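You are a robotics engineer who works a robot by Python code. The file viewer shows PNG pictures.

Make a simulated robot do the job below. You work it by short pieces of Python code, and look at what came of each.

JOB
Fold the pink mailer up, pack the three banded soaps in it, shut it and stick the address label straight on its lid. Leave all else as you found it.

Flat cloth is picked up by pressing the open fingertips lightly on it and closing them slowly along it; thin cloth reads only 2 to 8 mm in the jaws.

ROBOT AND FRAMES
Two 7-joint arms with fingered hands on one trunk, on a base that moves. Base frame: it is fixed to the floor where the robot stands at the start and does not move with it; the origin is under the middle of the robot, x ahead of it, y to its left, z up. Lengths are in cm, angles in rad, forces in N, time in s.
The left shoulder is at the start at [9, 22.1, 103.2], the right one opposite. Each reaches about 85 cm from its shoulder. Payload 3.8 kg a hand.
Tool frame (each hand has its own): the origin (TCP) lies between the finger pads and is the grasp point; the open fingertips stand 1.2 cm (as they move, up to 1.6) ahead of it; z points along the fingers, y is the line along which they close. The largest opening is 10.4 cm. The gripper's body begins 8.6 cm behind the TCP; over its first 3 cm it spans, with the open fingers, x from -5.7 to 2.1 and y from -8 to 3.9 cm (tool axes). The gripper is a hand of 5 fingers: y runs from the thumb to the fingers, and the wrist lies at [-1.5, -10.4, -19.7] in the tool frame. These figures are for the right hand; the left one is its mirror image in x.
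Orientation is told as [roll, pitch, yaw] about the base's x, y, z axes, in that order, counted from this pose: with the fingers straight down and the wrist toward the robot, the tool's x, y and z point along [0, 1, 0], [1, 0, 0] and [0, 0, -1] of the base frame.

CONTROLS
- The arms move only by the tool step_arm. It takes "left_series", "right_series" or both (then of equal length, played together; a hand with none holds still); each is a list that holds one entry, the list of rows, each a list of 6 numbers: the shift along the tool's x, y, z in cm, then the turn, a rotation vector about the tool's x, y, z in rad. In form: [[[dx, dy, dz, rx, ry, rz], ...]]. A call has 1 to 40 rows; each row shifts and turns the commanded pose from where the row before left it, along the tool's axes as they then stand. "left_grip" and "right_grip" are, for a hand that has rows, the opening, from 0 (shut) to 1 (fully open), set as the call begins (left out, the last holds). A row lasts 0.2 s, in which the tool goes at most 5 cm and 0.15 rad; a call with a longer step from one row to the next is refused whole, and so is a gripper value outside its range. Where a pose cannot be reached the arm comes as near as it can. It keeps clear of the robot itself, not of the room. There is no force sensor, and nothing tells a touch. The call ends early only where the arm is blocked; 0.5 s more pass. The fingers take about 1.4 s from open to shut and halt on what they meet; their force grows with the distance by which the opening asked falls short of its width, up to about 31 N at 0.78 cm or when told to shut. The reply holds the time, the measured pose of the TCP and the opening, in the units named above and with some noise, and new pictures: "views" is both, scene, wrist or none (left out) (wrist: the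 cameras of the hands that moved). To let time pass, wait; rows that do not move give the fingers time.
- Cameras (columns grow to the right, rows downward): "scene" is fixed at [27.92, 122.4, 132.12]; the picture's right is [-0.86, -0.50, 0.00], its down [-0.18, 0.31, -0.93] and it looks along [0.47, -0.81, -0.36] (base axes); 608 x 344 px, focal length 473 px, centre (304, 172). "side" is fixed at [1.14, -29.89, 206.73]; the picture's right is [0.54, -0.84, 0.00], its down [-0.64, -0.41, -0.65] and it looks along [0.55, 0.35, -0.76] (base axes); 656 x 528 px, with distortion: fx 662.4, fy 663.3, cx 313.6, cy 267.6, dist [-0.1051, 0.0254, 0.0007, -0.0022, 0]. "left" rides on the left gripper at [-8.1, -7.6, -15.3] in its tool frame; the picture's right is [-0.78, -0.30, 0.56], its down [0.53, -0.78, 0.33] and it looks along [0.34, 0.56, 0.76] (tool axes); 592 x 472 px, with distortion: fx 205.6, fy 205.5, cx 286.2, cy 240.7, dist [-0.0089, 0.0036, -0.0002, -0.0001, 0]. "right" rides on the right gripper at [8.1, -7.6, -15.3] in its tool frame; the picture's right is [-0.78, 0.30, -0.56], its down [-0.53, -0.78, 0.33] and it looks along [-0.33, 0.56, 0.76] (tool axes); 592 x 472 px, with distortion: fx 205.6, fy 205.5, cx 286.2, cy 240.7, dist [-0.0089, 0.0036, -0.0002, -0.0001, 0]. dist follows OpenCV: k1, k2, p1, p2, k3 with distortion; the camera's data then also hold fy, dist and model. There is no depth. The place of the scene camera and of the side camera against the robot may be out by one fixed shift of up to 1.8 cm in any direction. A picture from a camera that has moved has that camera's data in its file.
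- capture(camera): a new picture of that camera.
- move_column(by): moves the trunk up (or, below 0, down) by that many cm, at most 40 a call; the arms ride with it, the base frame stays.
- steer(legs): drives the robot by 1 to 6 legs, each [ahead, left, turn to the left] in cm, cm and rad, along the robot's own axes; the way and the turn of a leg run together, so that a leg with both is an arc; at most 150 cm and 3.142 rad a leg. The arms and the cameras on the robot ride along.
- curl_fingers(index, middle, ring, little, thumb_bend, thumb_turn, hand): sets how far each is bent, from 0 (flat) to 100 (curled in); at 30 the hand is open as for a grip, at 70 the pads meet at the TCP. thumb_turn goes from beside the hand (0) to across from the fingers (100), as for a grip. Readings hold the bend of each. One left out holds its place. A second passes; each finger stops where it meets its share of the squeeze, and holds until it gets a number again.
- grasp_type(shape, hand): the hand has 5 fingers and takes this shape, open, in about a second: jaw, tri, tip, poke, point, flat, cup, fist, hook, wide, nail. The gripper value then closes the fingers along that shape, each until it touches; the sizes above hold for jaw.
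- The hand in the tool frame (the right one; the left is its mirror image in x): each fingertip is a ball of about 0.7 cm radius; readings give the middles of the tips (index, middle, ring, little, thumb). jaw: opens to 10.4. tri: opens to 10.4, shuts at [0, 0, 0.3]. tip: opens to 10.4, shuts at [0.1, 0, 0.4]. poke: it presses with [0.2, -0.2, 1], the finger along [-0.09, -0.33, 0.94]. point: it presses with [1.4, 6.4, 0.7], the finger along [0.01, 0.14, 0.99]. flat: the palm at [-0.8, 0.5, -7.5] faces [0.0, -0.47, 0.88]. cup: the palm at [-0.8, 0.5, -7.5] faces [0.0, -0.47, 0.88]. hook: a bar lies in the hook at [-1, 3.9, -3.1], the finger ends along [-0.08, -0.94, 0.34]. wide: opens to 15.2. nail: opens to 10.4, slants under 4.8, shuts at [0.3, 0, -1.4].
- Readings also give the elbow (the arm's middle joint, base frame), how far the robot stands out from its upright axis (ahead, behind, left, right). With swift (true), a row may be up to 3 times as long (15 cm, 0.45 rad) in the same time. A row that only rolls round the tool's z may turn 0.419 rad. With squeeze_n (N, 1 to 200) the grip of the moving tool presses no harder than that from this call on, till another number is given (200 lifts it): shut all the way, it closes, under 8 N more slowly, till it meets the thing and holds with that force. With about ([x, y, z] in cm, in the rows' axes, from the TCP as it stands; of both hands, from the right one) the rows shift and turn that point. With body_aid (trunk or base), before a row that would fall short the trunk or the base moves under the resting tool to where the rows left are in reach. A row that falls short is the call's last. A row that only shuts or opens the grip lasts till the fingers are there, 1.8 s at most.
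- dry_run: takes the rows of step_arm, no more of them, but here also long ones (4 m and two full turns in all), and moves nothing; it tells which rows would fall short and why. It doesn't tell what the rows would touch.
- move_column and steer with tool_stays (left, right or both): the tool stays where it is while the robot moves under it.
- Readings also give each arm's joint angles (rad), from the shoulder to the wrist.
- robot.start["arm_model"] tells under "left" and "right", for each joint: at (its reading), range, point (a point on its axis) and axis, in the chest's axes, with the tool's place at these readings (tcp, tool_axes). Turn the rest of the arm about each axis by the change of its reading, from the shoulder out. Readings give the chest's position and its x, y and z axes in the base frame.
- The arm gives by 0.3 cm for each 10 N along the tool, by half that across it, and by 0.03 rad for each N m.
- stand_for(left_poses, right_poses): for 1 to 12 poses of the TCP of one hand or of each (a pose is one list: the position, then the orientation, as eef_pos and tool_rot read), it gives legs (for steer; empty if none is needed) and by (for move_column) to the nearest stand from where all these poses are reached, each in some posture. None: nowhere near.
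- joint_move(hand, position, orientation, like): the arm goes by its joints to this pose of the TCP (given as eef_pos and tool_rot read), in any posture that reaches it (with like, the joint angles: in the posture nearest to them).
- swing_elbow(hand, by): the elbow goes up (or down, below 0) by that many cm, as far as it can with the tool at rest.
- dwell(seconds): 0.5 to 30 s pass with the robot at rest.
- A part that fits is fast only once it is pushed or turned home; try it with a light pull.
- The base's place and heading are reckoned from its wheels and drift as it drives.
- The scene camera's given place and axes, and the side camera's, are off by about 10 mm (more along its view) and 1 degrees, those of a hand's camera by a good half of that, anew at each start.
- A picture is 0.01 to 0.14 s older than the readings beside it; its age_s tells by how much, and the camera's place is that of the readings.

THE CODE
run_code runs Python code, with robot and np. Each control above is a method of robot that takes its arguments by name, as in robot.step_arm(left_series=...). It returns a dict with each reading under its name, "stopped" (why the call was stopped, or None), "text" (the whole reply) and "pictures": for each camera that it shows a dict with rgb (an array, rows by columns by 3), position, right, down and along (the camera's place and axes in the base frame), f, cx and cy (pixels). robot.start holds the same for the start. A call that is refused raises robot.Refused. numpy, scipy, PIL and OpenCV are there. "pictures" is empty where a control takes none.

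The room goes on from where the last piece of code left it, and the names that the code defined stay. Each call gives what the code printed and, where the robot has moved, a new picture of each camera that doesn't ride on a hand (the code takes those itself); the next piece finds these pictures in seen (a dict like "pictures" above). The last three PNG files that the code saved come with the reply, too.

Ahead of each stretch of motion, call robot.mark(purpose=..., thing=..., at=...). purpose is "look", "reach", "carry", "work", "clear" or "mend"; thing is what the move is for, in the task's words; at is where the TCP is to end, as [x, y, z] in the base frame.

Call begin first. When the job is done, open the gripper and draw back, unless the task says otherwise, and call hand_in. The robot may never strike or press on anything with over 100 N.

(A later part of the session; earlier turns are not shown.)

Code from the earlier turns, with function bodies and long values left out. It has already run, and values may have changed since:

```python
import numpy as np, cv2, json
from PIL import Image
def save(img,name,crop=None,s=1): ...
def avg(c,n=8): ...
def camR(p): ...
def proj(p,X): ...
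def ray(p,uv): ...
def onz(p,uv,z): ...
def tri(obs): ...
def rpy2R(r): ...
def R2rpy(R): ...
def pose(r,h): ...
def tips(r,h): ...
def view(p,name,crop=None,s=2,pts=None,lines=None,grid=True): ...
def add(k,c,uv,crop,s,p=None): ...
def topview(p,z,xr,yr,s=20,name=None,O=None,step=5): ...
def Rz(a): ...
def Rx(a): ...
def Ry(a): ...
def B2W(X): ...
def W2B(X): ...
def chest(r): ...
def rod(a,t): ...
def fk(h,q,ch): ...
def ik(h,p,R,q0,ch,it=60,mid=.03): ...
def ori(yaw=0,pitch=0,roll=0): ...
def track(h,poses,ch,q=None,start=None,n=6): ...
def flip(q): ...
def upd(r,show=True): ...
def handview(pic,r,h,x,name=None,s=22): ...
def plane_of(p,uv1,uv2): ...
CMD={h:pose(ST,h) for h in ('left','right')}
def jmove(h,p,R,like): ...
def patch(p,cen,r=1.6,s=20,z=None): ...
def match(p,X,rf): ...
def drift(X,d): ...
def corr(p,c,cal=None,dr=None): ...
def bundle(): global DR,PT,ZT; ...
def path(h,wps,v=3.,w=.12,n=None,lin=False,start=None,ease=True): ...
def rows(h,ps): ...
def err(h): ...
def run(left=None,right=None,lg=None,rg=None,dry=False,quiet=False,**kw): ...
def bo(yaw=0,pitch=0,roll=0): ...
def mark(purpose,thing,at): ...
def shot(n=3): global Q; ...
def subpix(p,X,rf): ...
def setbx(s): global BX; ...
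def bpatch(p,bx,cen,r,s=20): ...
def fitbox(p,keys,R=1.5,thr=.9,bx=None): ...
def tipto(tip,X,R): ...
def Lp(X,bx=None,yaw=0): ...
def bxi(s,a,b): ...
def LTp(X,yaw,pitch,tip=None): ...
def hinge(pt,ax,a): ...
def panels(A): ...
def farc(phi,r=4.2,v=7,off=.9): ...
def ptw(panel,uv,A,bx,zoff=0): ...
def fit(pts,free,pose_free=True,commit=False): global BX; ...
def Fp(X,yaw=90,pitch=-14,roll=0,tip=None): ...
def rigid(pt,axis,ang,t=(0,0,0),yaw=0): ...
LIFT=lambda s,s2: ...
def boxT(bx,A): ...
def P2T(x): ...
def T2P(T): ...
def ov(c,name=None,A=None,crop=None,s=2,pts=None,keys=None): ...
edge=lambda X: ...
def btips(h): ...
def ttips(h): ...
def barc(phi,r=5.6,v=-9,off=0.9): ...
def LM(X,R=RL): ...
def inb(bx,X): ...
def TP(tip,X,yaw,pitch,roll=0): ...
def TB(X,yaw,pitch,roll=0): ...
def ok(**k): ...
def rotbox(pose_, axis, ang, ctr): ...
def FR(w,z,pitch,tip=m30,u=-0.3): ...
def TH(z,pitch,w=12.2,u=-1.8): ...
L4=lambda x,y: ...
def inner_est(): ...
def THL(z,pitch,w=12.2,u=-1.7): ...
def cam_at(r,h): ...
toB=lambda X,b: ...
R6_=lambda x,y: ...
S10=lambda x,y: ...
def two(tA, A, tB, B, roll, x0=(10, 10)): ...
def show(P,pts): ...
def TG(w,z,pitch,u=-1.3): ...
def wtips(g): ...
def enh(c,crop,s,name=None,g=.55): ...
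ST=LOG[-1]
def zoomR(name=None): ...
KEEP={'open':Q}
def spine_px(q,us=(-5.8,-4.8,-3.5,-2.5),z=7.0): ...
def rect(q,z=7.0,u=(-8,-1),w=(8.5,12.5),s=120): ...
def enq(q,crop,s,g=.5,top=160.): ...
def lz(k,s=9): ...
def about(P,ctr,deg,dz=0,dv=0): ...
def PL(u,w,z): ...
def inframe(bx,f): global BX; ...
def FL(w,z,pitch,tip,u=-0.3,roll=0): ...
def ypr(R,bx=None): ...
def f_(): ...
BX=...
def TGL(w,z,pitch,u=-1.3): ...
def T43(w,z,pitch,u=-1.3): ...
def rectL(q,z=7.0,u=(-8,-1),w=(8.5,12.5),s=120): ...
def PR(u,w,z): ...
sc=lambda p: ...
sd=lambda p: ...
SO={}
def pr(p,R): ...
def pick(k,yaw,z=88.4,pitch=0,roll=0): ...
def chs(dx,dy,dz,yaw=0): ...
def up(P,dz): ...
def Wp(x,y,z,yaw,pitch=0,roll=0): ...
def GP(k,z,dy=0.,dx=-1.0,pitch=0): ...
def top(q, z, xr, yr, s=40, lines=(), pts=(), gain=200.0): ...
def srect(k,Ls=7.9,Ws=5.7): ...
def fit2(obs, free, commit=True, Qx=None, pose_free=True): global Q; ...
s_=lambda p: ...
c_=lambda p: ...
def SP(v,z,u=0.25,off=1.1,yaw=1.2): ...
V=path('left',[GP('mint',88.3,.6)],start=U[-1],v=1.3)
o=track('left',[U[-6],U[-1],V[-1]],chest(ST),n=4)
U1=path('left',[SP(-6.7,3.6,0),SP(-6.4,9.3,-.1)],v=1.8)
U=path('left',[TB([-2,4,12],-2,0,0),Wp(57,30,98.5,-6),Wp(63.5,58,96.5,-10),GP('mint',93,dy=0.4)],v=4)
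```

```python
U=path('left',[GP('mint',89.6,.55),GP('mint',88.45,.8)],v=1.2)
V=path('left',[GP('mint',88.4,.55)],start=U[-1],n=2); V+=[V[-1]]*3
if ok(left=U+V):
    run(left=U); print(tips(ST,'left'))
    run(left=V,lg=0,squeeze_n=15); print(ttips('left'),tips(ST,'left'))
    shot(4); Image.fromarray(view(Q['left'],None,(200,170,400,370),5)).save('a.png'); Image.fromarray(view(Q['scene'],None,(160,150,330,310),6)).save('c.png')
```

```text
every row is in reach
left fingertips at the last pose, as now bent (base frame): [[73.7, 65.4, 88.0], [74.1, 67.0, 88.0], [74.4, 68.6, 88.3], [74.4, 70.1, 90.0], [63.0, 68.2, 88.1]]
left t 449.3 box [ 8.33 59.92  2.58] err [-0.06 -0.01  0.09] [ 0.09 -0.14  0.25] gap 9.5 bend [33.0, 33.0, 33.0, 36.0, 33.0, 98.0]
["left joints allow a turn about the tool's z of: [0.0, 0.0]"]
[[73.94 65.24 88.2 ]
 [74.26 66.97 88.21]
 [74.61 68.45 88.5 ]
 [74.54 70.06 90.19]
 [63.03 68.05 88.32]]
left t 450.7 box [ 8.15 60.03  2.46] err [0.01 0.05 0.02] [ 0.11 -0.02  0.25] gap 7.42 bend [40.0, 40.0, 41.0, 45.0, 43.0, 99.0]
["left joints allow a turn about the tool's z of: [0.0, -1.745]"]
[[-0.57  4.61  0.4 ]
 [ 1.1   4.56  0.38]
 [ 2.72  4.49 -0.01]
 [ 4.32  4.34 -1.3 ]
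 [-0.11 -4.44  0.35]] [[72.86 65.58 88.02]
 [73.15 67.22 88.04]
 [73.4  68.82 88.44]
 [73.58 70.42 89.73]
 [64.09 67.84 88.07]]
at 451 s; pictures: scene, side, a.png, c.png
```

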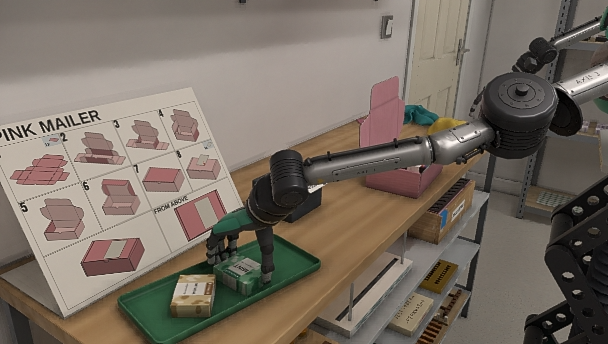

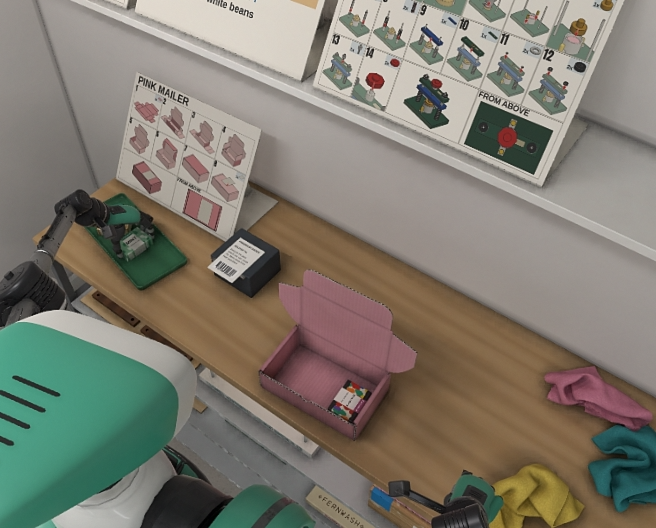

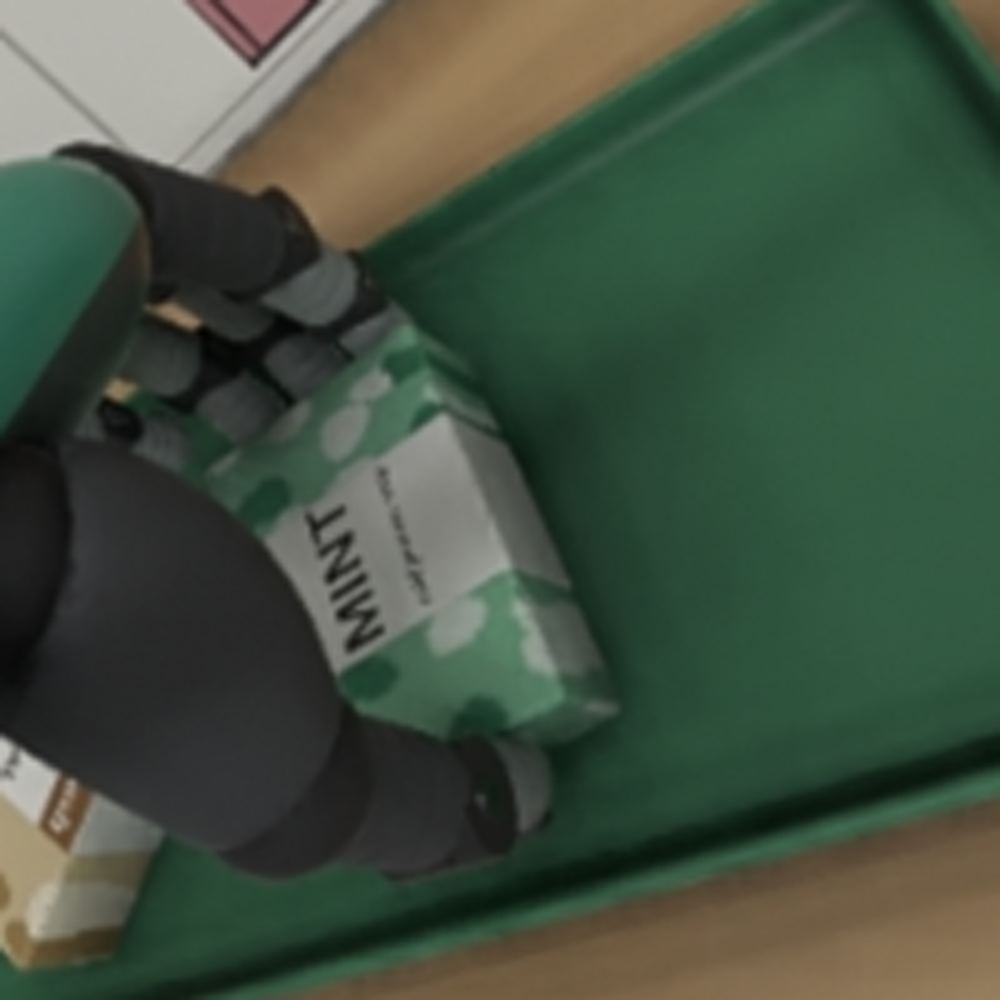

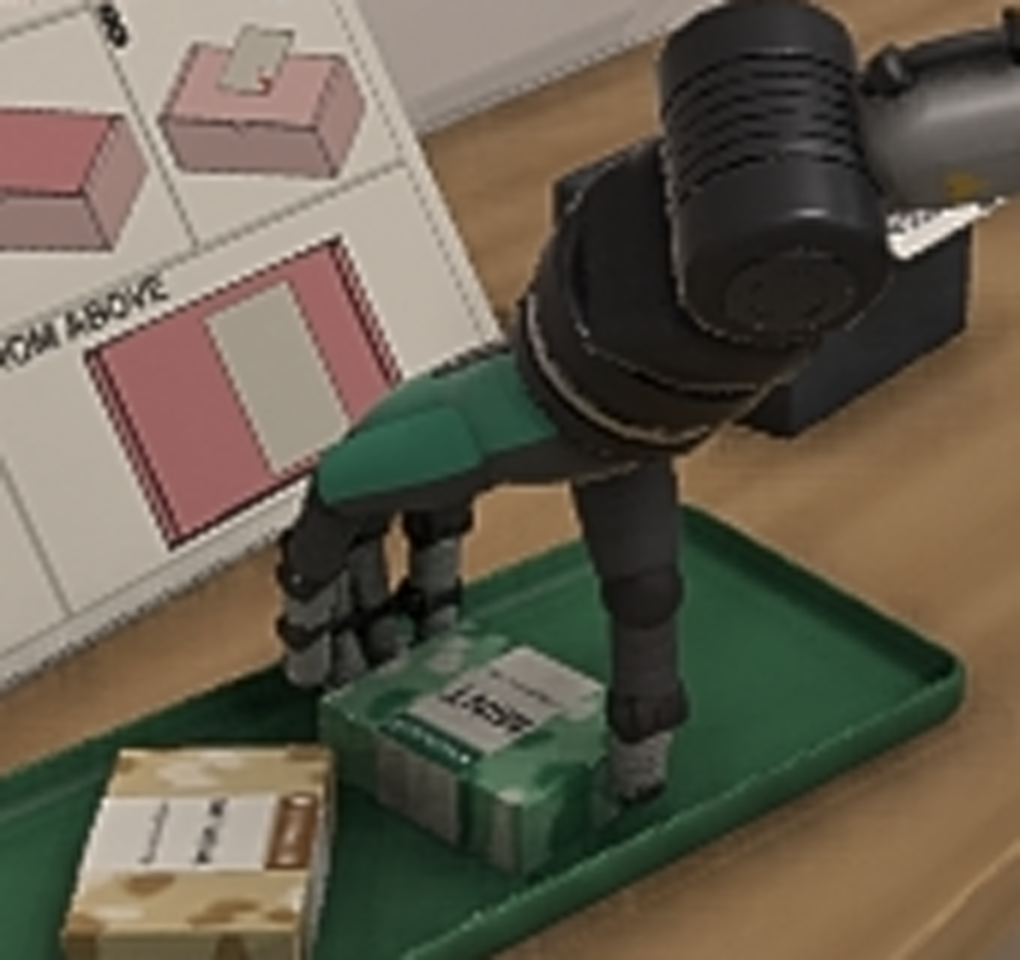

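```python
p,R=CMD['left']
U=path('left',[(p+[-.1,-.2,2.2],R),(p+[-2.5,-5,7],R),Wp(59.5,40,98.3,-7),TB([-2.3,17,12.3],-2,0,0),SP(1.5,11.4,-1.2,yaw=0),SP(-.45,9.6,-.45,yaw=0)],v=3.5)
# ease the first rows
U=path('left',[U[0]],n=2,ease=False)+U[1:]
if ok(left=U):
    mark('carry','mint banded soap',SP(-.45,2.3,-.35)[0]); run(left=U); print(ttips('left'),btips('left'))
    shot(5); p,R=pose(ST,'left'); SO['h']=dict(c=p+R@[1.1,0.05,-.38],yaw=np.degrees(BX['th']))
    inner=[B2W([i*6.45,j*10.45,0]) for i,j in((1,1),(1,-1),(-1,-1),(-1,1))]
    Image.fromarray(top(Q['left'],SO['h']['c'][2],(52,68),(-2,16),55,[srect('h')],tips(ST,'left'),gain=160.)).save('a.png')
    Image.fromarray(top(Q['left'],88.8,(51,69),(-6,20),45,[inner,srect('h')],gain=160.)).save('b.png'); ov('left','c.png',keys=['floor','f','b','iR','iL'])
```

```text
every row is in reach
left fingertips at the last pose, as now bent (base frame): [[64.2, 4.9, 95.1], [64.2, 6.6, 95.1], [64.1, 8.3, 95.5], [63.9, 9.8, 96.8], [55.2, 5.5, 95.2]]
left t 455.7 box [-0.36 -1.42  9.43] err [ 0.09  0.13 -0.17] [ 0.23  0.23 -0.05] gap 7.46 bend [40.0, 40.0, 41.0, 45.0, 43.0, 99.0]
["left joints allow a turn about the tool's z of: [2.793, -1.92]"]
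[[-0.57  4.61  0.4 ]
 [ 1.1   4.56  0.38]
 [ 2.72  4.49 -0.01]
 [ 4.32  4.34 -1.3 ]
 [ 0.01 -4.42  0.29]] [[ 4.24 -1.99  9.01]
 [ 4.19 -0.32  9.04]
 [ 4.13  1.3   9.43]
 [ 3.98  2.89 10.73]
 [-4.79 -1.41  9.16]]
at 456 s; pictures: scene, side, a.png, b.png, c.png
```

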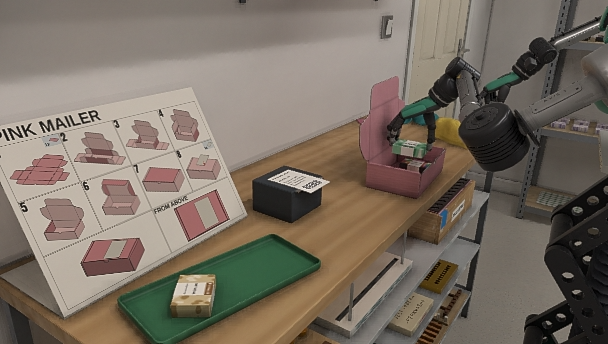

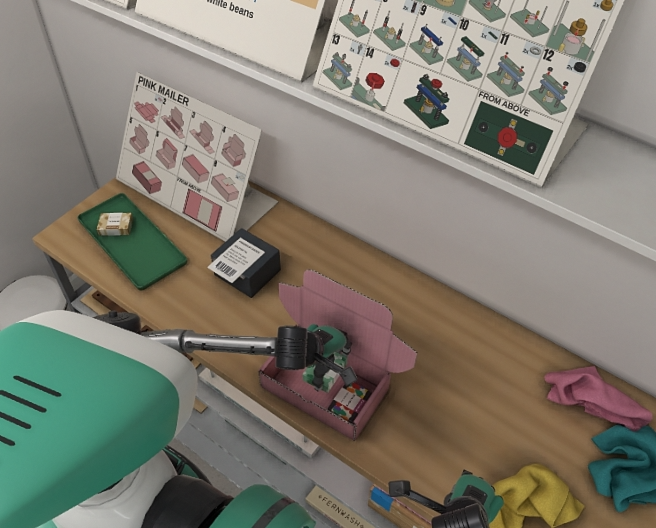

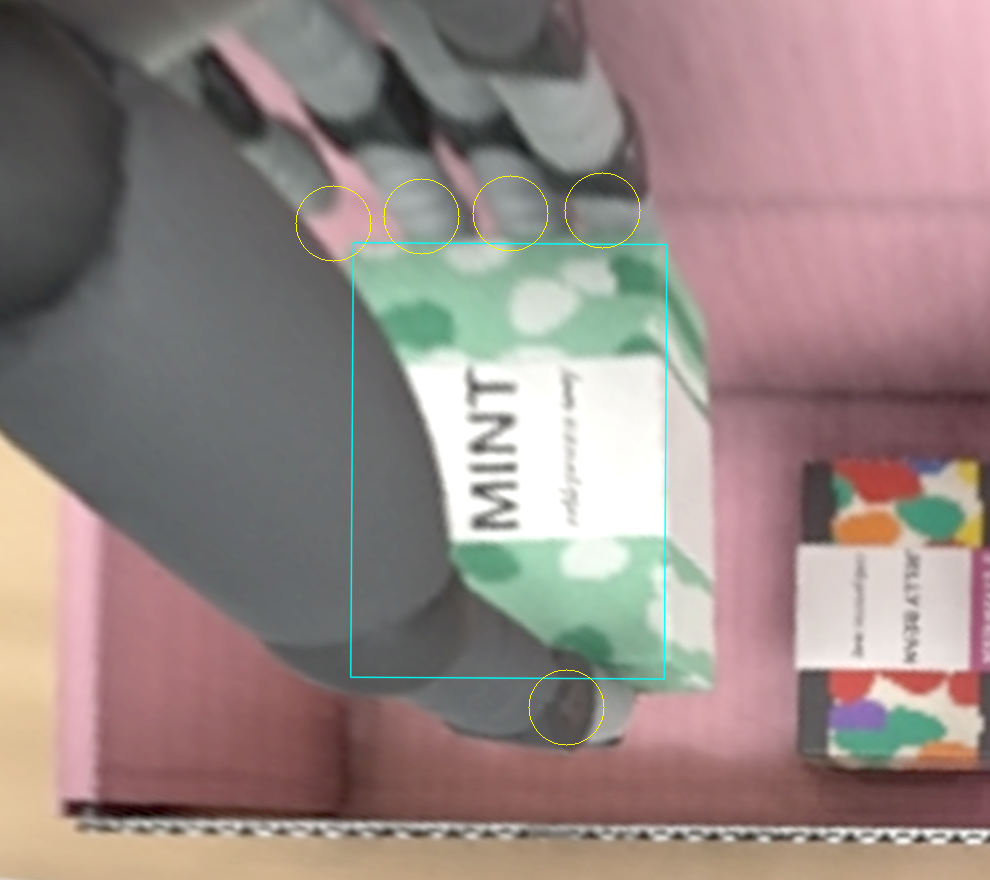

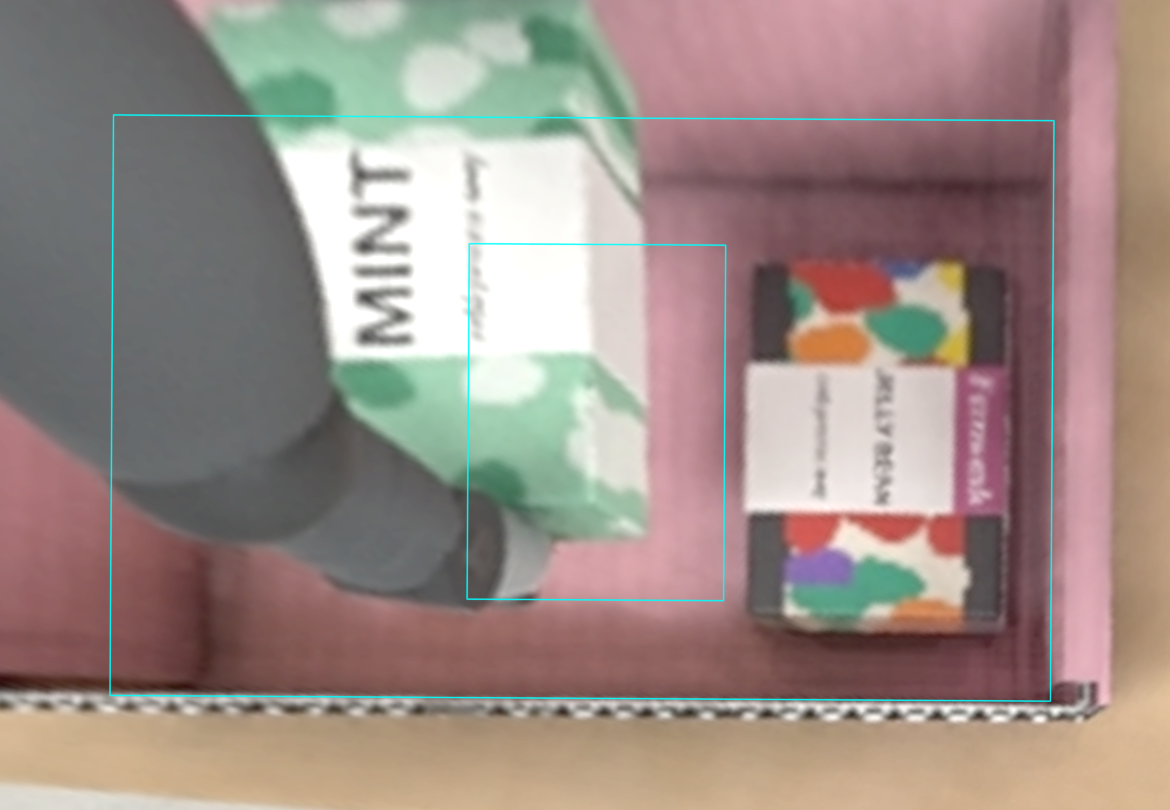

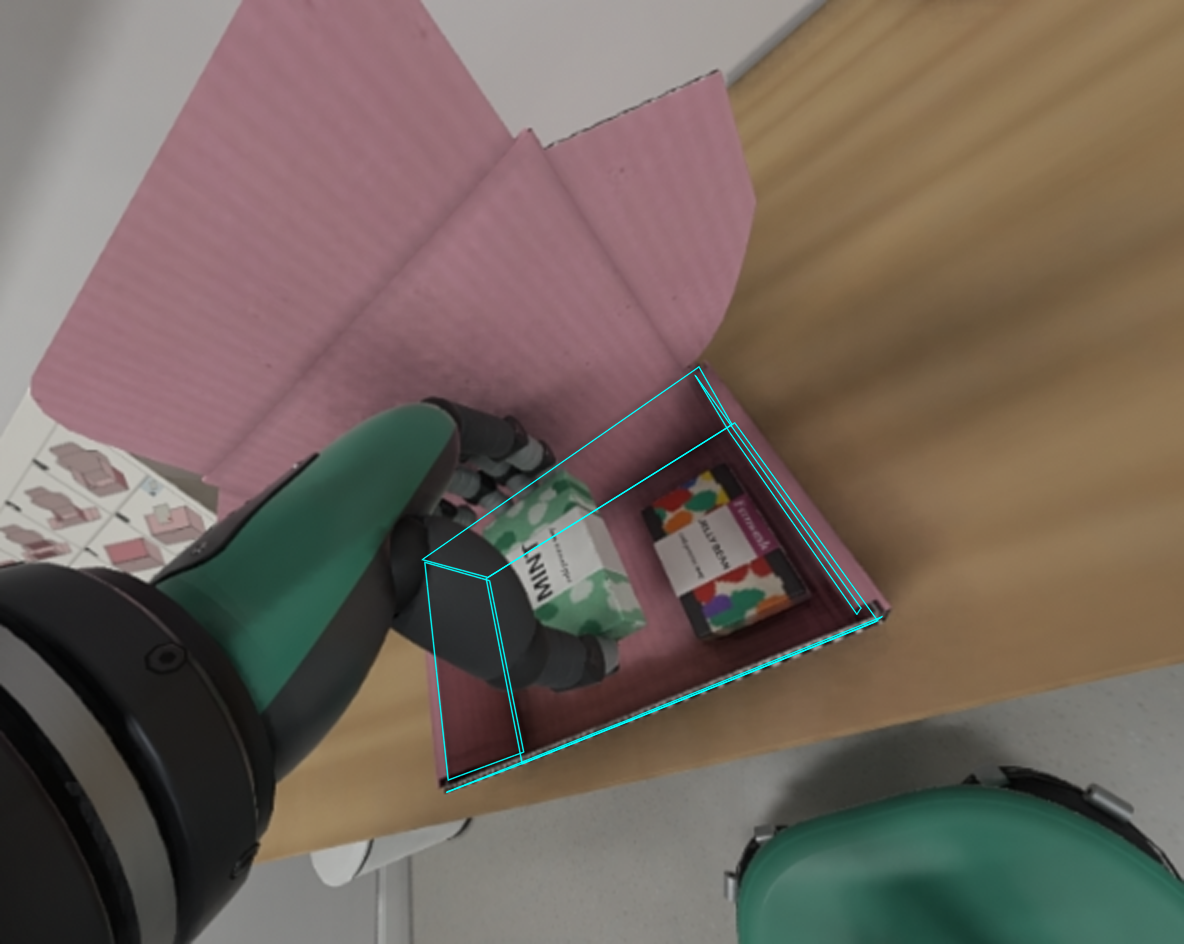

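```python
V=path('left',[SP(-.5,7.3,-.35,yaw=-.6),SP(-.5,3.6,-.35,yaw=-.8),SP(-.5,2.25,-.35,yaw=-.8)],v=1.3)
run(left=V); print(btips('left'))
e=err('left')[0]
if e[2]<.5:
    mark('clear','mint banded soap',V[-1][0]); run(left=[V[-1]]*4,lg=0.56); print(ttips('left'),btips('left'))
shot(4); ov('left','a.png',keys=['floor','f','b','iR','iL']); Image.fromarray(view(Q['scene'],None,(340,50,480,205),7)).save('b.png')
```

```text
left t 457.3 box [-0.21 -1.61  2.44] err [ 0.14 -0.01  0.19] [ 0.11 -0.    0.23] gap 7.47 bend [40.0, 40.0, 41.0, 45.0, 43.0, 99.0]
["left joints allow a turn about the tool's z of: [2.443, -1.396]"]
[[ 4.39 -2.22  2.04]
 [ 4.36 -0.55  2.06]
 [ 4.3   1.07  2.46]
 [ 4.17  2.66  3.75]
 [-4.63 -1.56  2.15]]
left t 459.0 box [-0.34 -1.54  2.24] err [ 0.01  0.06 -0.01] [0.12 0.11 0.23] gap 8.25 bend [38.0, 37.0, 37.0, 42.0, 39.0, 98.0]
["left joints allow a turn about the tool's z of: [2.443, -1.396]"]
[[-0.57  4.81  0.42]
 [ 1.07  4.93  0.42]
 [ 2.78  5.03  0.02]
 [ 4.2   4.6  -1.38]
 [-0.01 -4.87  0.38]] [[ 4.46 -2.16  1.81]
 [ 4.6  -0.52  1.81]
 [ 4.71  1.19  2.22]
 [ 4.3   2.61  3.62]
 [-5.21 -1.5   1.87]]
at 459 s; pictures: scene, side, a.png, b.png
```

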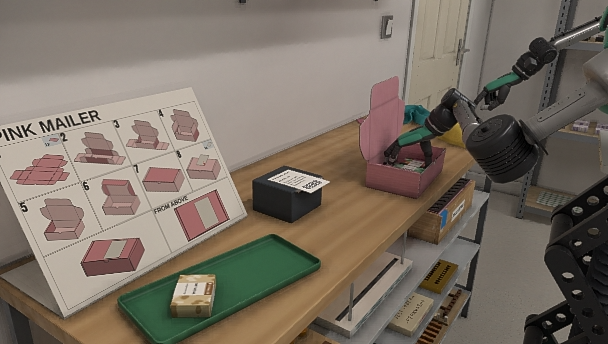

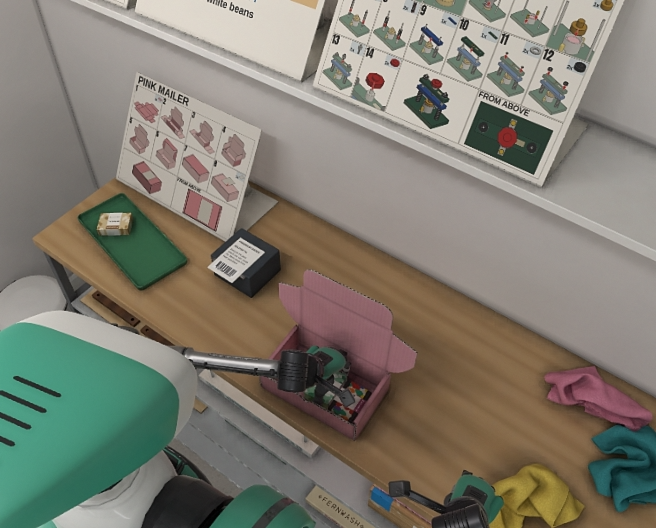

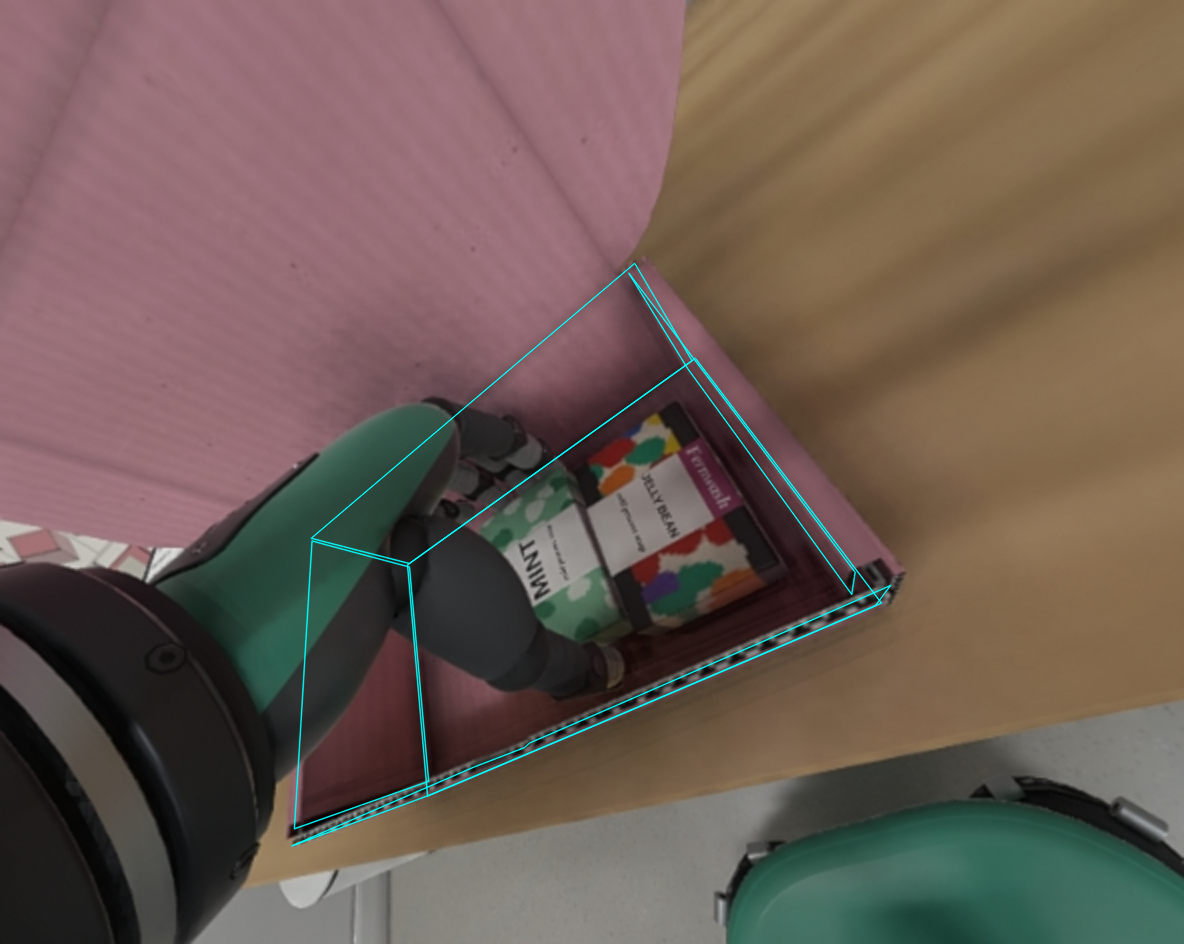

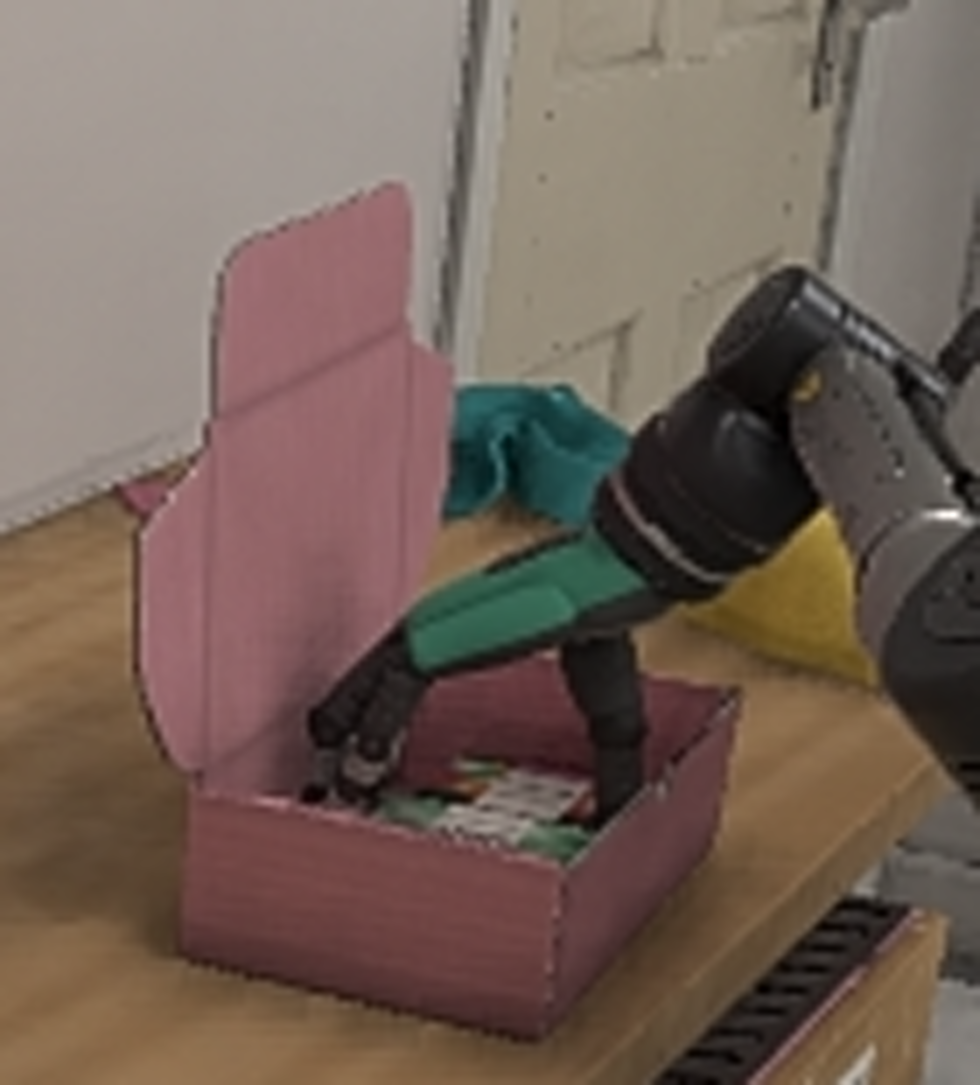

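```python
def drive(legs):
    b0=np.array(ST['robot x, y, heading'],float); r=upd(robot.steer(legs=legs)); b1=np.array(ST['robot x, y, heading'],float)
    M=Rz(b1[2]-b0[2])
    for h in CMD:
        p,R=CMD[h]; CMD[h]=(M@(p-[b0[0],b0[1],0])+[b1[0],b1[1],0],M@R); print(h,err(h)[0],np.degrees(err(h)[1]))
    print(b1,r['time']); return r
U=path('left',[SP(-.5,4,-.35,yaw=-.8),SP(-.3,9.2,-.5,yaw=-.8),TB([-2.6,6,12],-5,0,0),Wp(56,22,99,-14)],v=2.8)
if ok(left=U):
    mark('reach','tan banded soap',GP('tan',88.1)[0]); run(left=U)
    shot(6); KEEP['pre']=Q; ov('side','b.png',keys=['floor','f','lid'])
    drive([[3.5,24.5,0]])
    shot(6); KEEP['post']=Q
    Image.fromarray(view(Q['left'],None,None,2,lines=[srect('tan')+srect('tan')[:1],[[68.25,36.4,93.6],[68.8,44,93.6],[80.2,43,93.6],[79.6,35.3,93.6],[68.25,36.4,93.6]]])).save('a.png'); ov('right','c.png',keys=['floor','f','lid'])
```

```text
every row is in reach
left fingertips at the last pose, as now bent (base frame): [[60.6, 20.3, 98.6], [61.2, 21.9, 98.6], [61.6, 23.5, 99.0], [61.5, 25.0, 100.4], [51.3, 23.2, 98.7]]
left t 461.5 box [-3.96 14.92 13.03] err [ 0.07  0.02 -0.01] [-0.25  0.18  0.02] gap 8.42 bend [38.0, 37.0, 37.0, 38.0, 38.0, 98.0]
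["left joints allow a turn about the tool's z of: [3.665, -2.094]"]
left [ 0.38  0.4  -0.06] [0.1  0.15 0.31]
right [0.49 0.32 0.18] [-0.    0.23  0.63]
[15.28 34.25 -0.01] 463.8
at 464 s; pictures: scene, side, b.png, a.png, c.png
```

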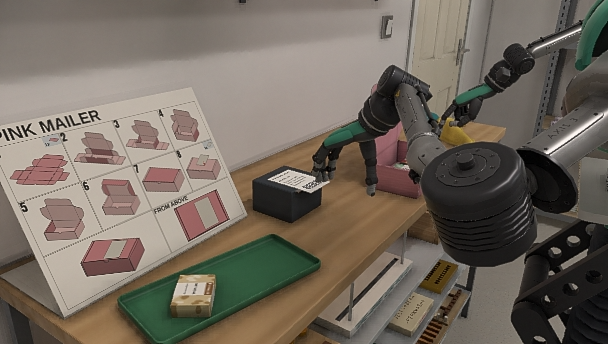

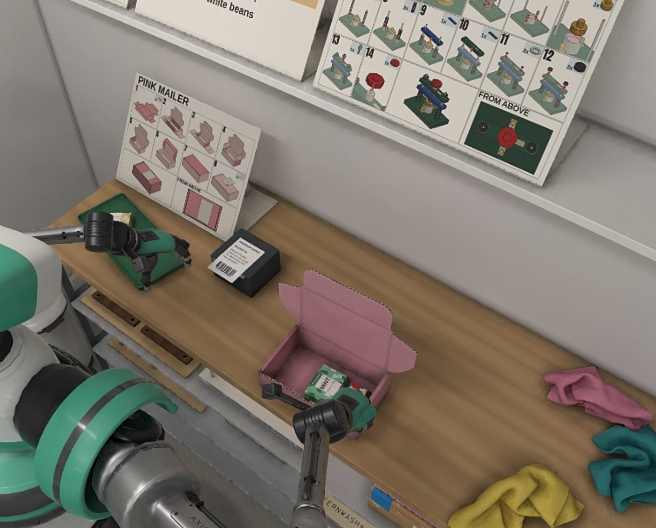

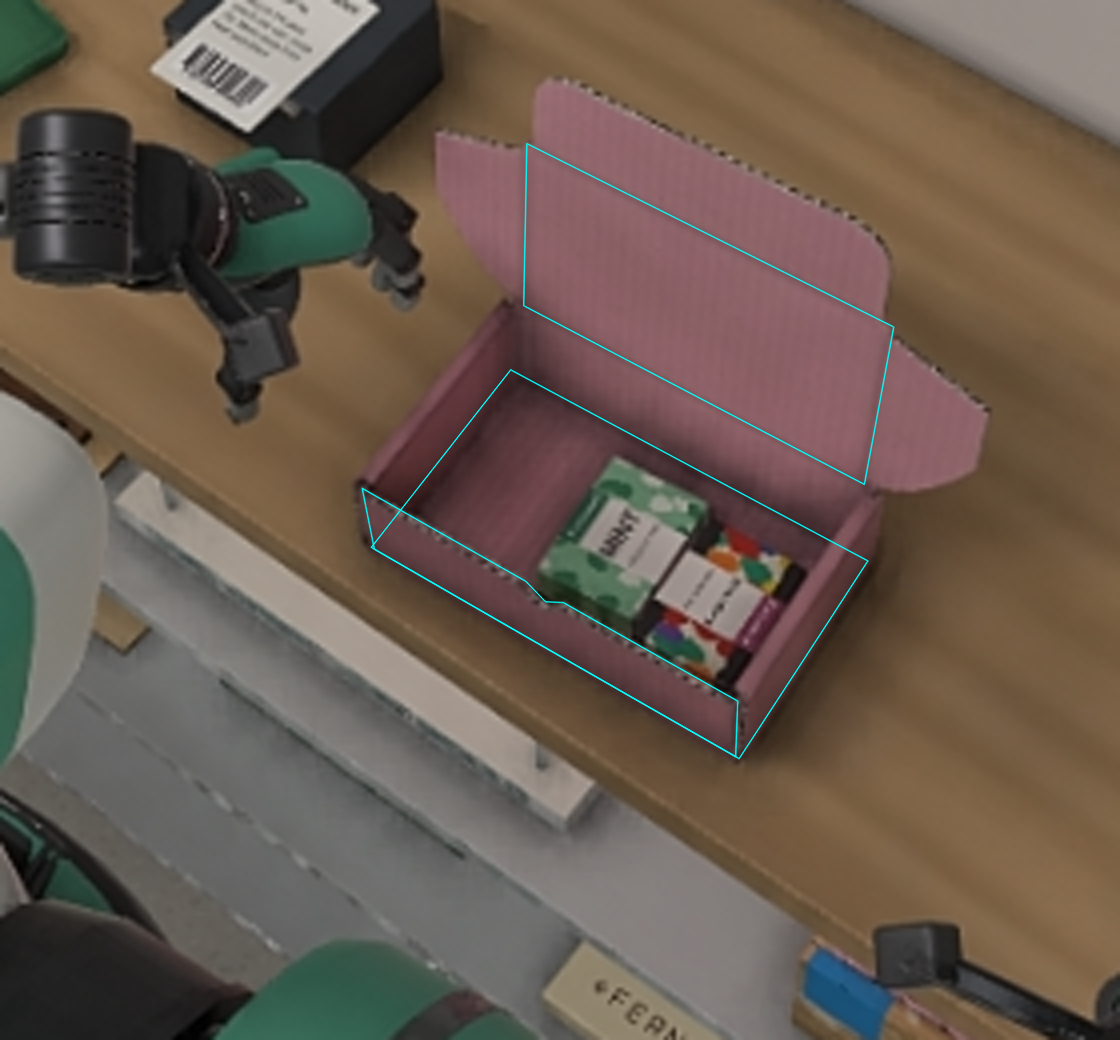

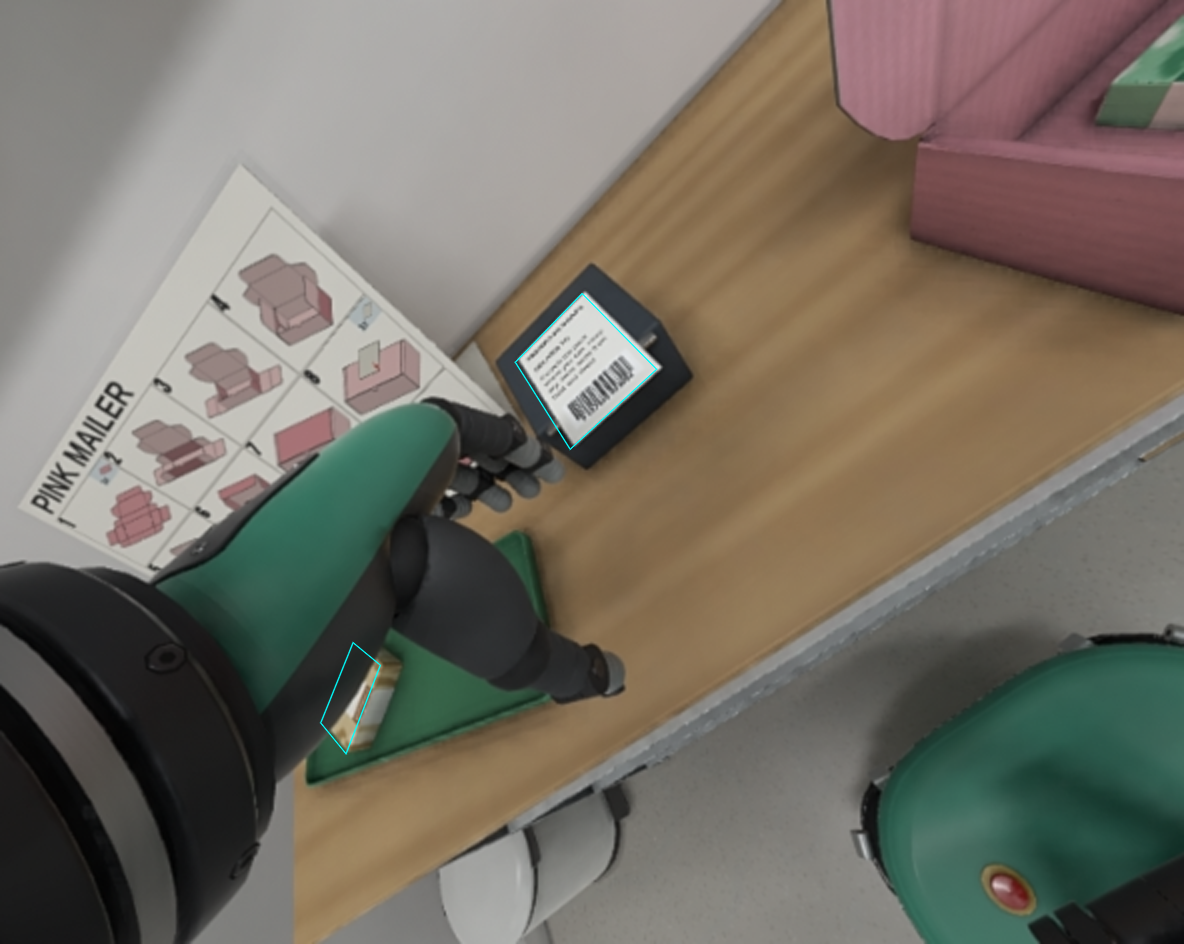

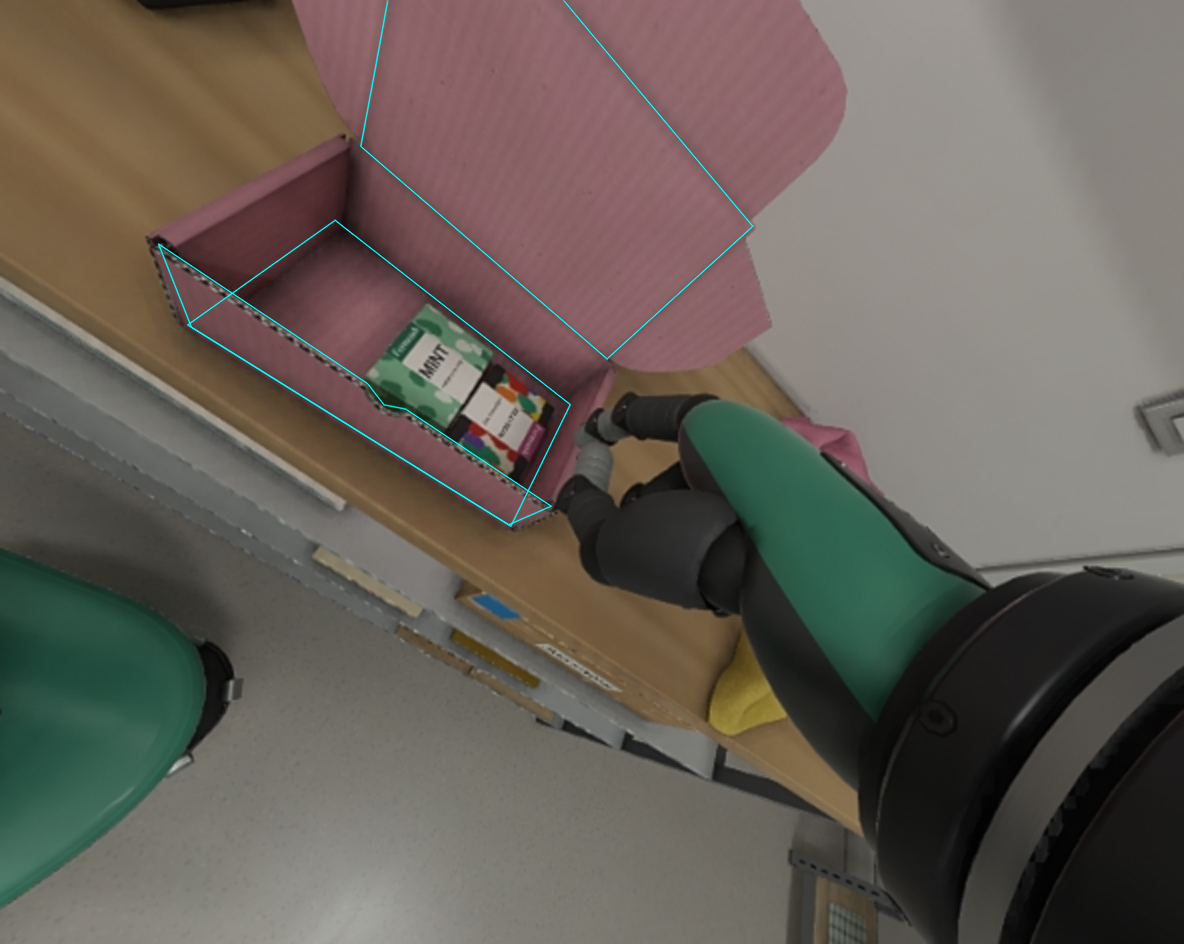

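```python
for h in CMD: CMD[h]=pose(ST,h)
U=path('left',[Wp(66,66,97,-42),GP('tan',92.8,dy=0.1)],v=3.6)
V=path('left',[GP('tan',88.1,0)],start=U[-1],v=1.3)
if ok(left=U+V):
    run(left=U,lg=0.63); print(ttips('left'))
    shot(5); Image.fromarray(top(Q['left'],88.8,(62,82),(66,88),45,[srect('tan')],tips(ST,'left'))).save('a.png'); Image.fromarray(view(Q['left'],None,None,2)).save('b.png'); KEEP['card']=Q
```

```text
every row is in reach
left fingertips at the last pose, as now bent (base frame): [[72.9, 71.7, 87.8], [74.4, 72.6, 87.8], [75.8, 73.5, 88.2], [77.0, 74.5, 89.7], [67.8, 80.3, 87.9]]
left t 466.4 box [10.35 68.96  6.9 ] err [-0.09 -0.15  0.06] [-0.28 -0.19 -0.1 ] gap 9.5 bend [33.0, 33.0, 33.0, 35.0, 33.0, 97.0]
["left joints allow a turn about the tool's z of: [0.349, -3.142]"]
[[-0.6   5.49  0.43]
 [ 1.05  5.52  0.43]
 [ 2.75  5.6   0.  ]
 [ 4.21  5.26 -1.72]
 [ 0.01 -5.65  0.24]]
at 466 s; pictures: scene, side, a.png, b.png
```

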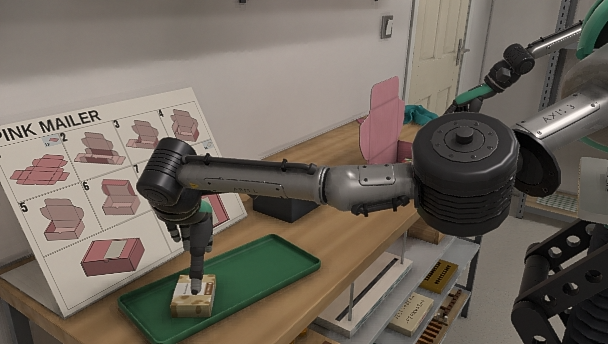

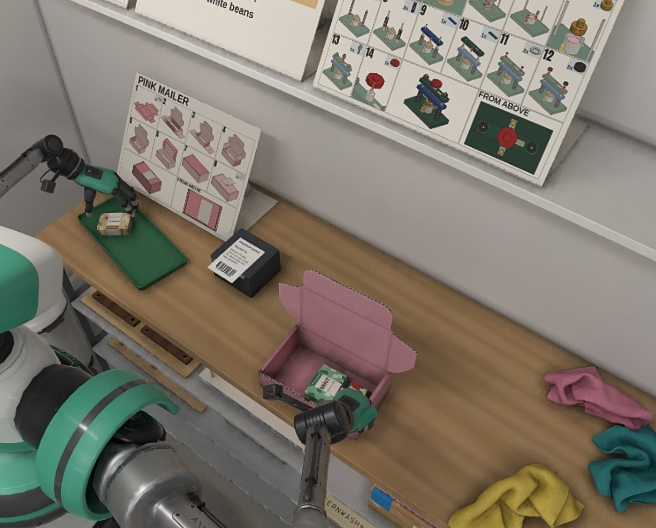

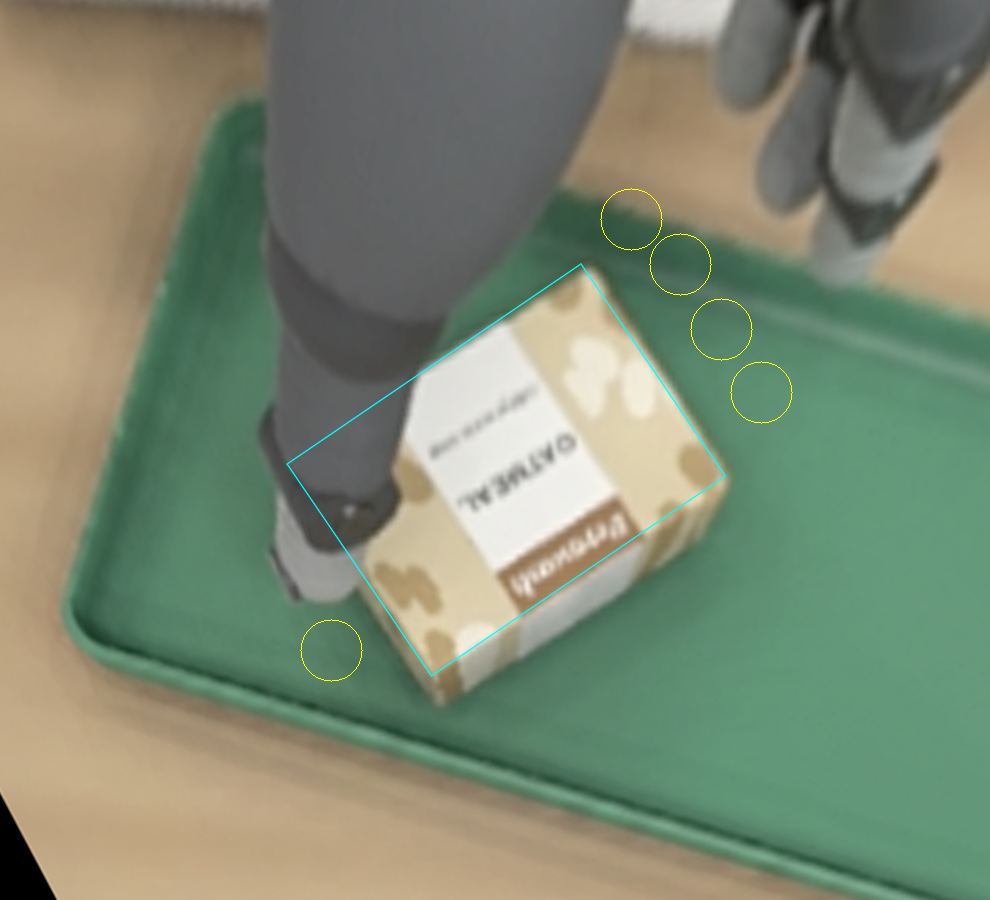

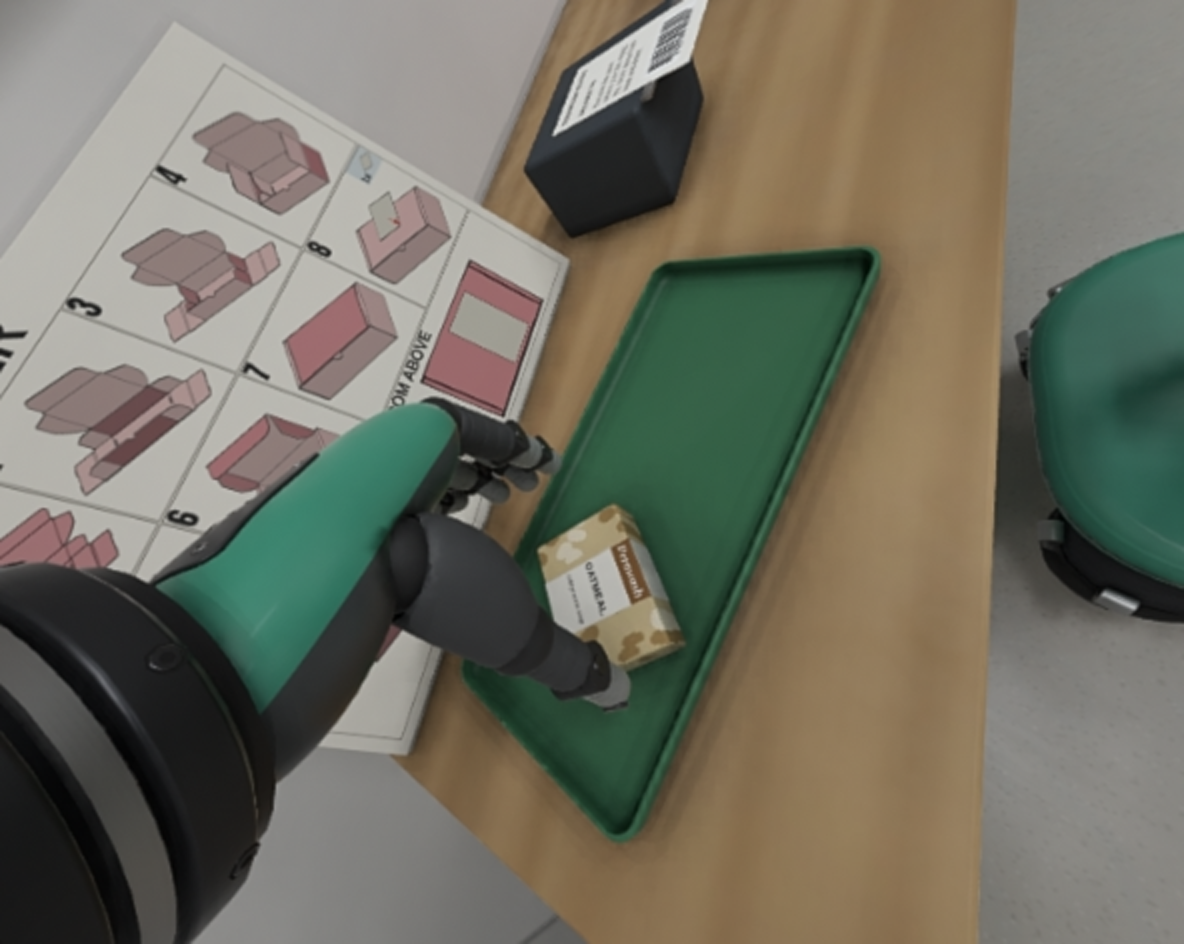

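```python
V=path('left',[GP('tan',88.3,.1)],v=1.3)
run(left=V); run(left=[V[-1]]*5,lg=0,squeeze_n=15); print(ttips('left'))
if 7.2<ST['left_finger_gap']<8.1:
    p,R=CMD['left']
    U=path('left',[(p+[-.1,-.1,2.2],R),Wp(68.5,71,96,-42),Wp(60.5,49,99,-6)],v=3.3); U=path('left',[U[0]],n=2,ease=False)+U[1:]
    if ok(left=U):
        mark('carry','tan banded soap',SP(5.7,2.3,-.35)[0]); run(left=U); print(ttips('left'))
        shot(4); p,R=pose(ST,'left'); SO['h']=dict(c=p+R@[1.1,0.05,-.5],yaw=-6)
        Image.fromarray(top(Q['left'],SO['h']['c'][2],(53,69),(41,59),55,[srect('h')],tips(ST,'left'),gain=180.)).save('a.png'); KEEP['label2']=Q
```

```text
left t 467.7 box [10.34 69.03  2.44] err [-0.1  -0.08  0.1 ] [-0.08 -0.19 -0.16] gap 9.5 bend [33.0, 33.0, 33.0, 35.0, 33.0, 97.0]
["left joints allow a turn about the tool's z of: [0.175, -3.142]"]
left t 469.5 box [10.35 69.03  2.42] err [-0.09 -0.08  0.08] [-0.03 -0.16 -0.05] gap 7.53 bend [41.0, 41.0, 42.0, 47.0, 42.0, 99.0]
["left joints allow a turn about the tool's z of: [0.175, -3.142]"]
[[-0.56  4.42  0.36]
 [ 1.14  4.43  0.45]
 [ 2.8   4.59 -0.03]
 [ 4.22  3.87 -1.15]
 [-0.2  -4.47  0.3 ]]
every row is in reach
left fingertips at the last pose, as now bent (base frame): [[64.7, 47.8, 98.6], [65.0, 49.5, 98.6], [65.2, 51.2, 99.0], [64.6, 52.6, 100.1], [55.9, 49.2, 98.7]]
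left t 472.6 box [ 0.23 41.66 13.33] err [-0.07 -0.26  0.29] [ 0.04 -0.12 -0.13] gap 7.62 bend [42.0, 41.0, 41.0, 46.0, 41.0, 99.0]
["left joints allow a turn about the tool's z of: [3.84, -1.92]"]
[[-0.56  4.42  0.36]
 [ 1.14  4.43  0.45]
 [ 2.8   4.59 -0.03]
 [ 4.17  3.91 -1.09]
 [-0.04 -4.47  0.29]]
at 473 s; pictures: scene, side, a.png
```

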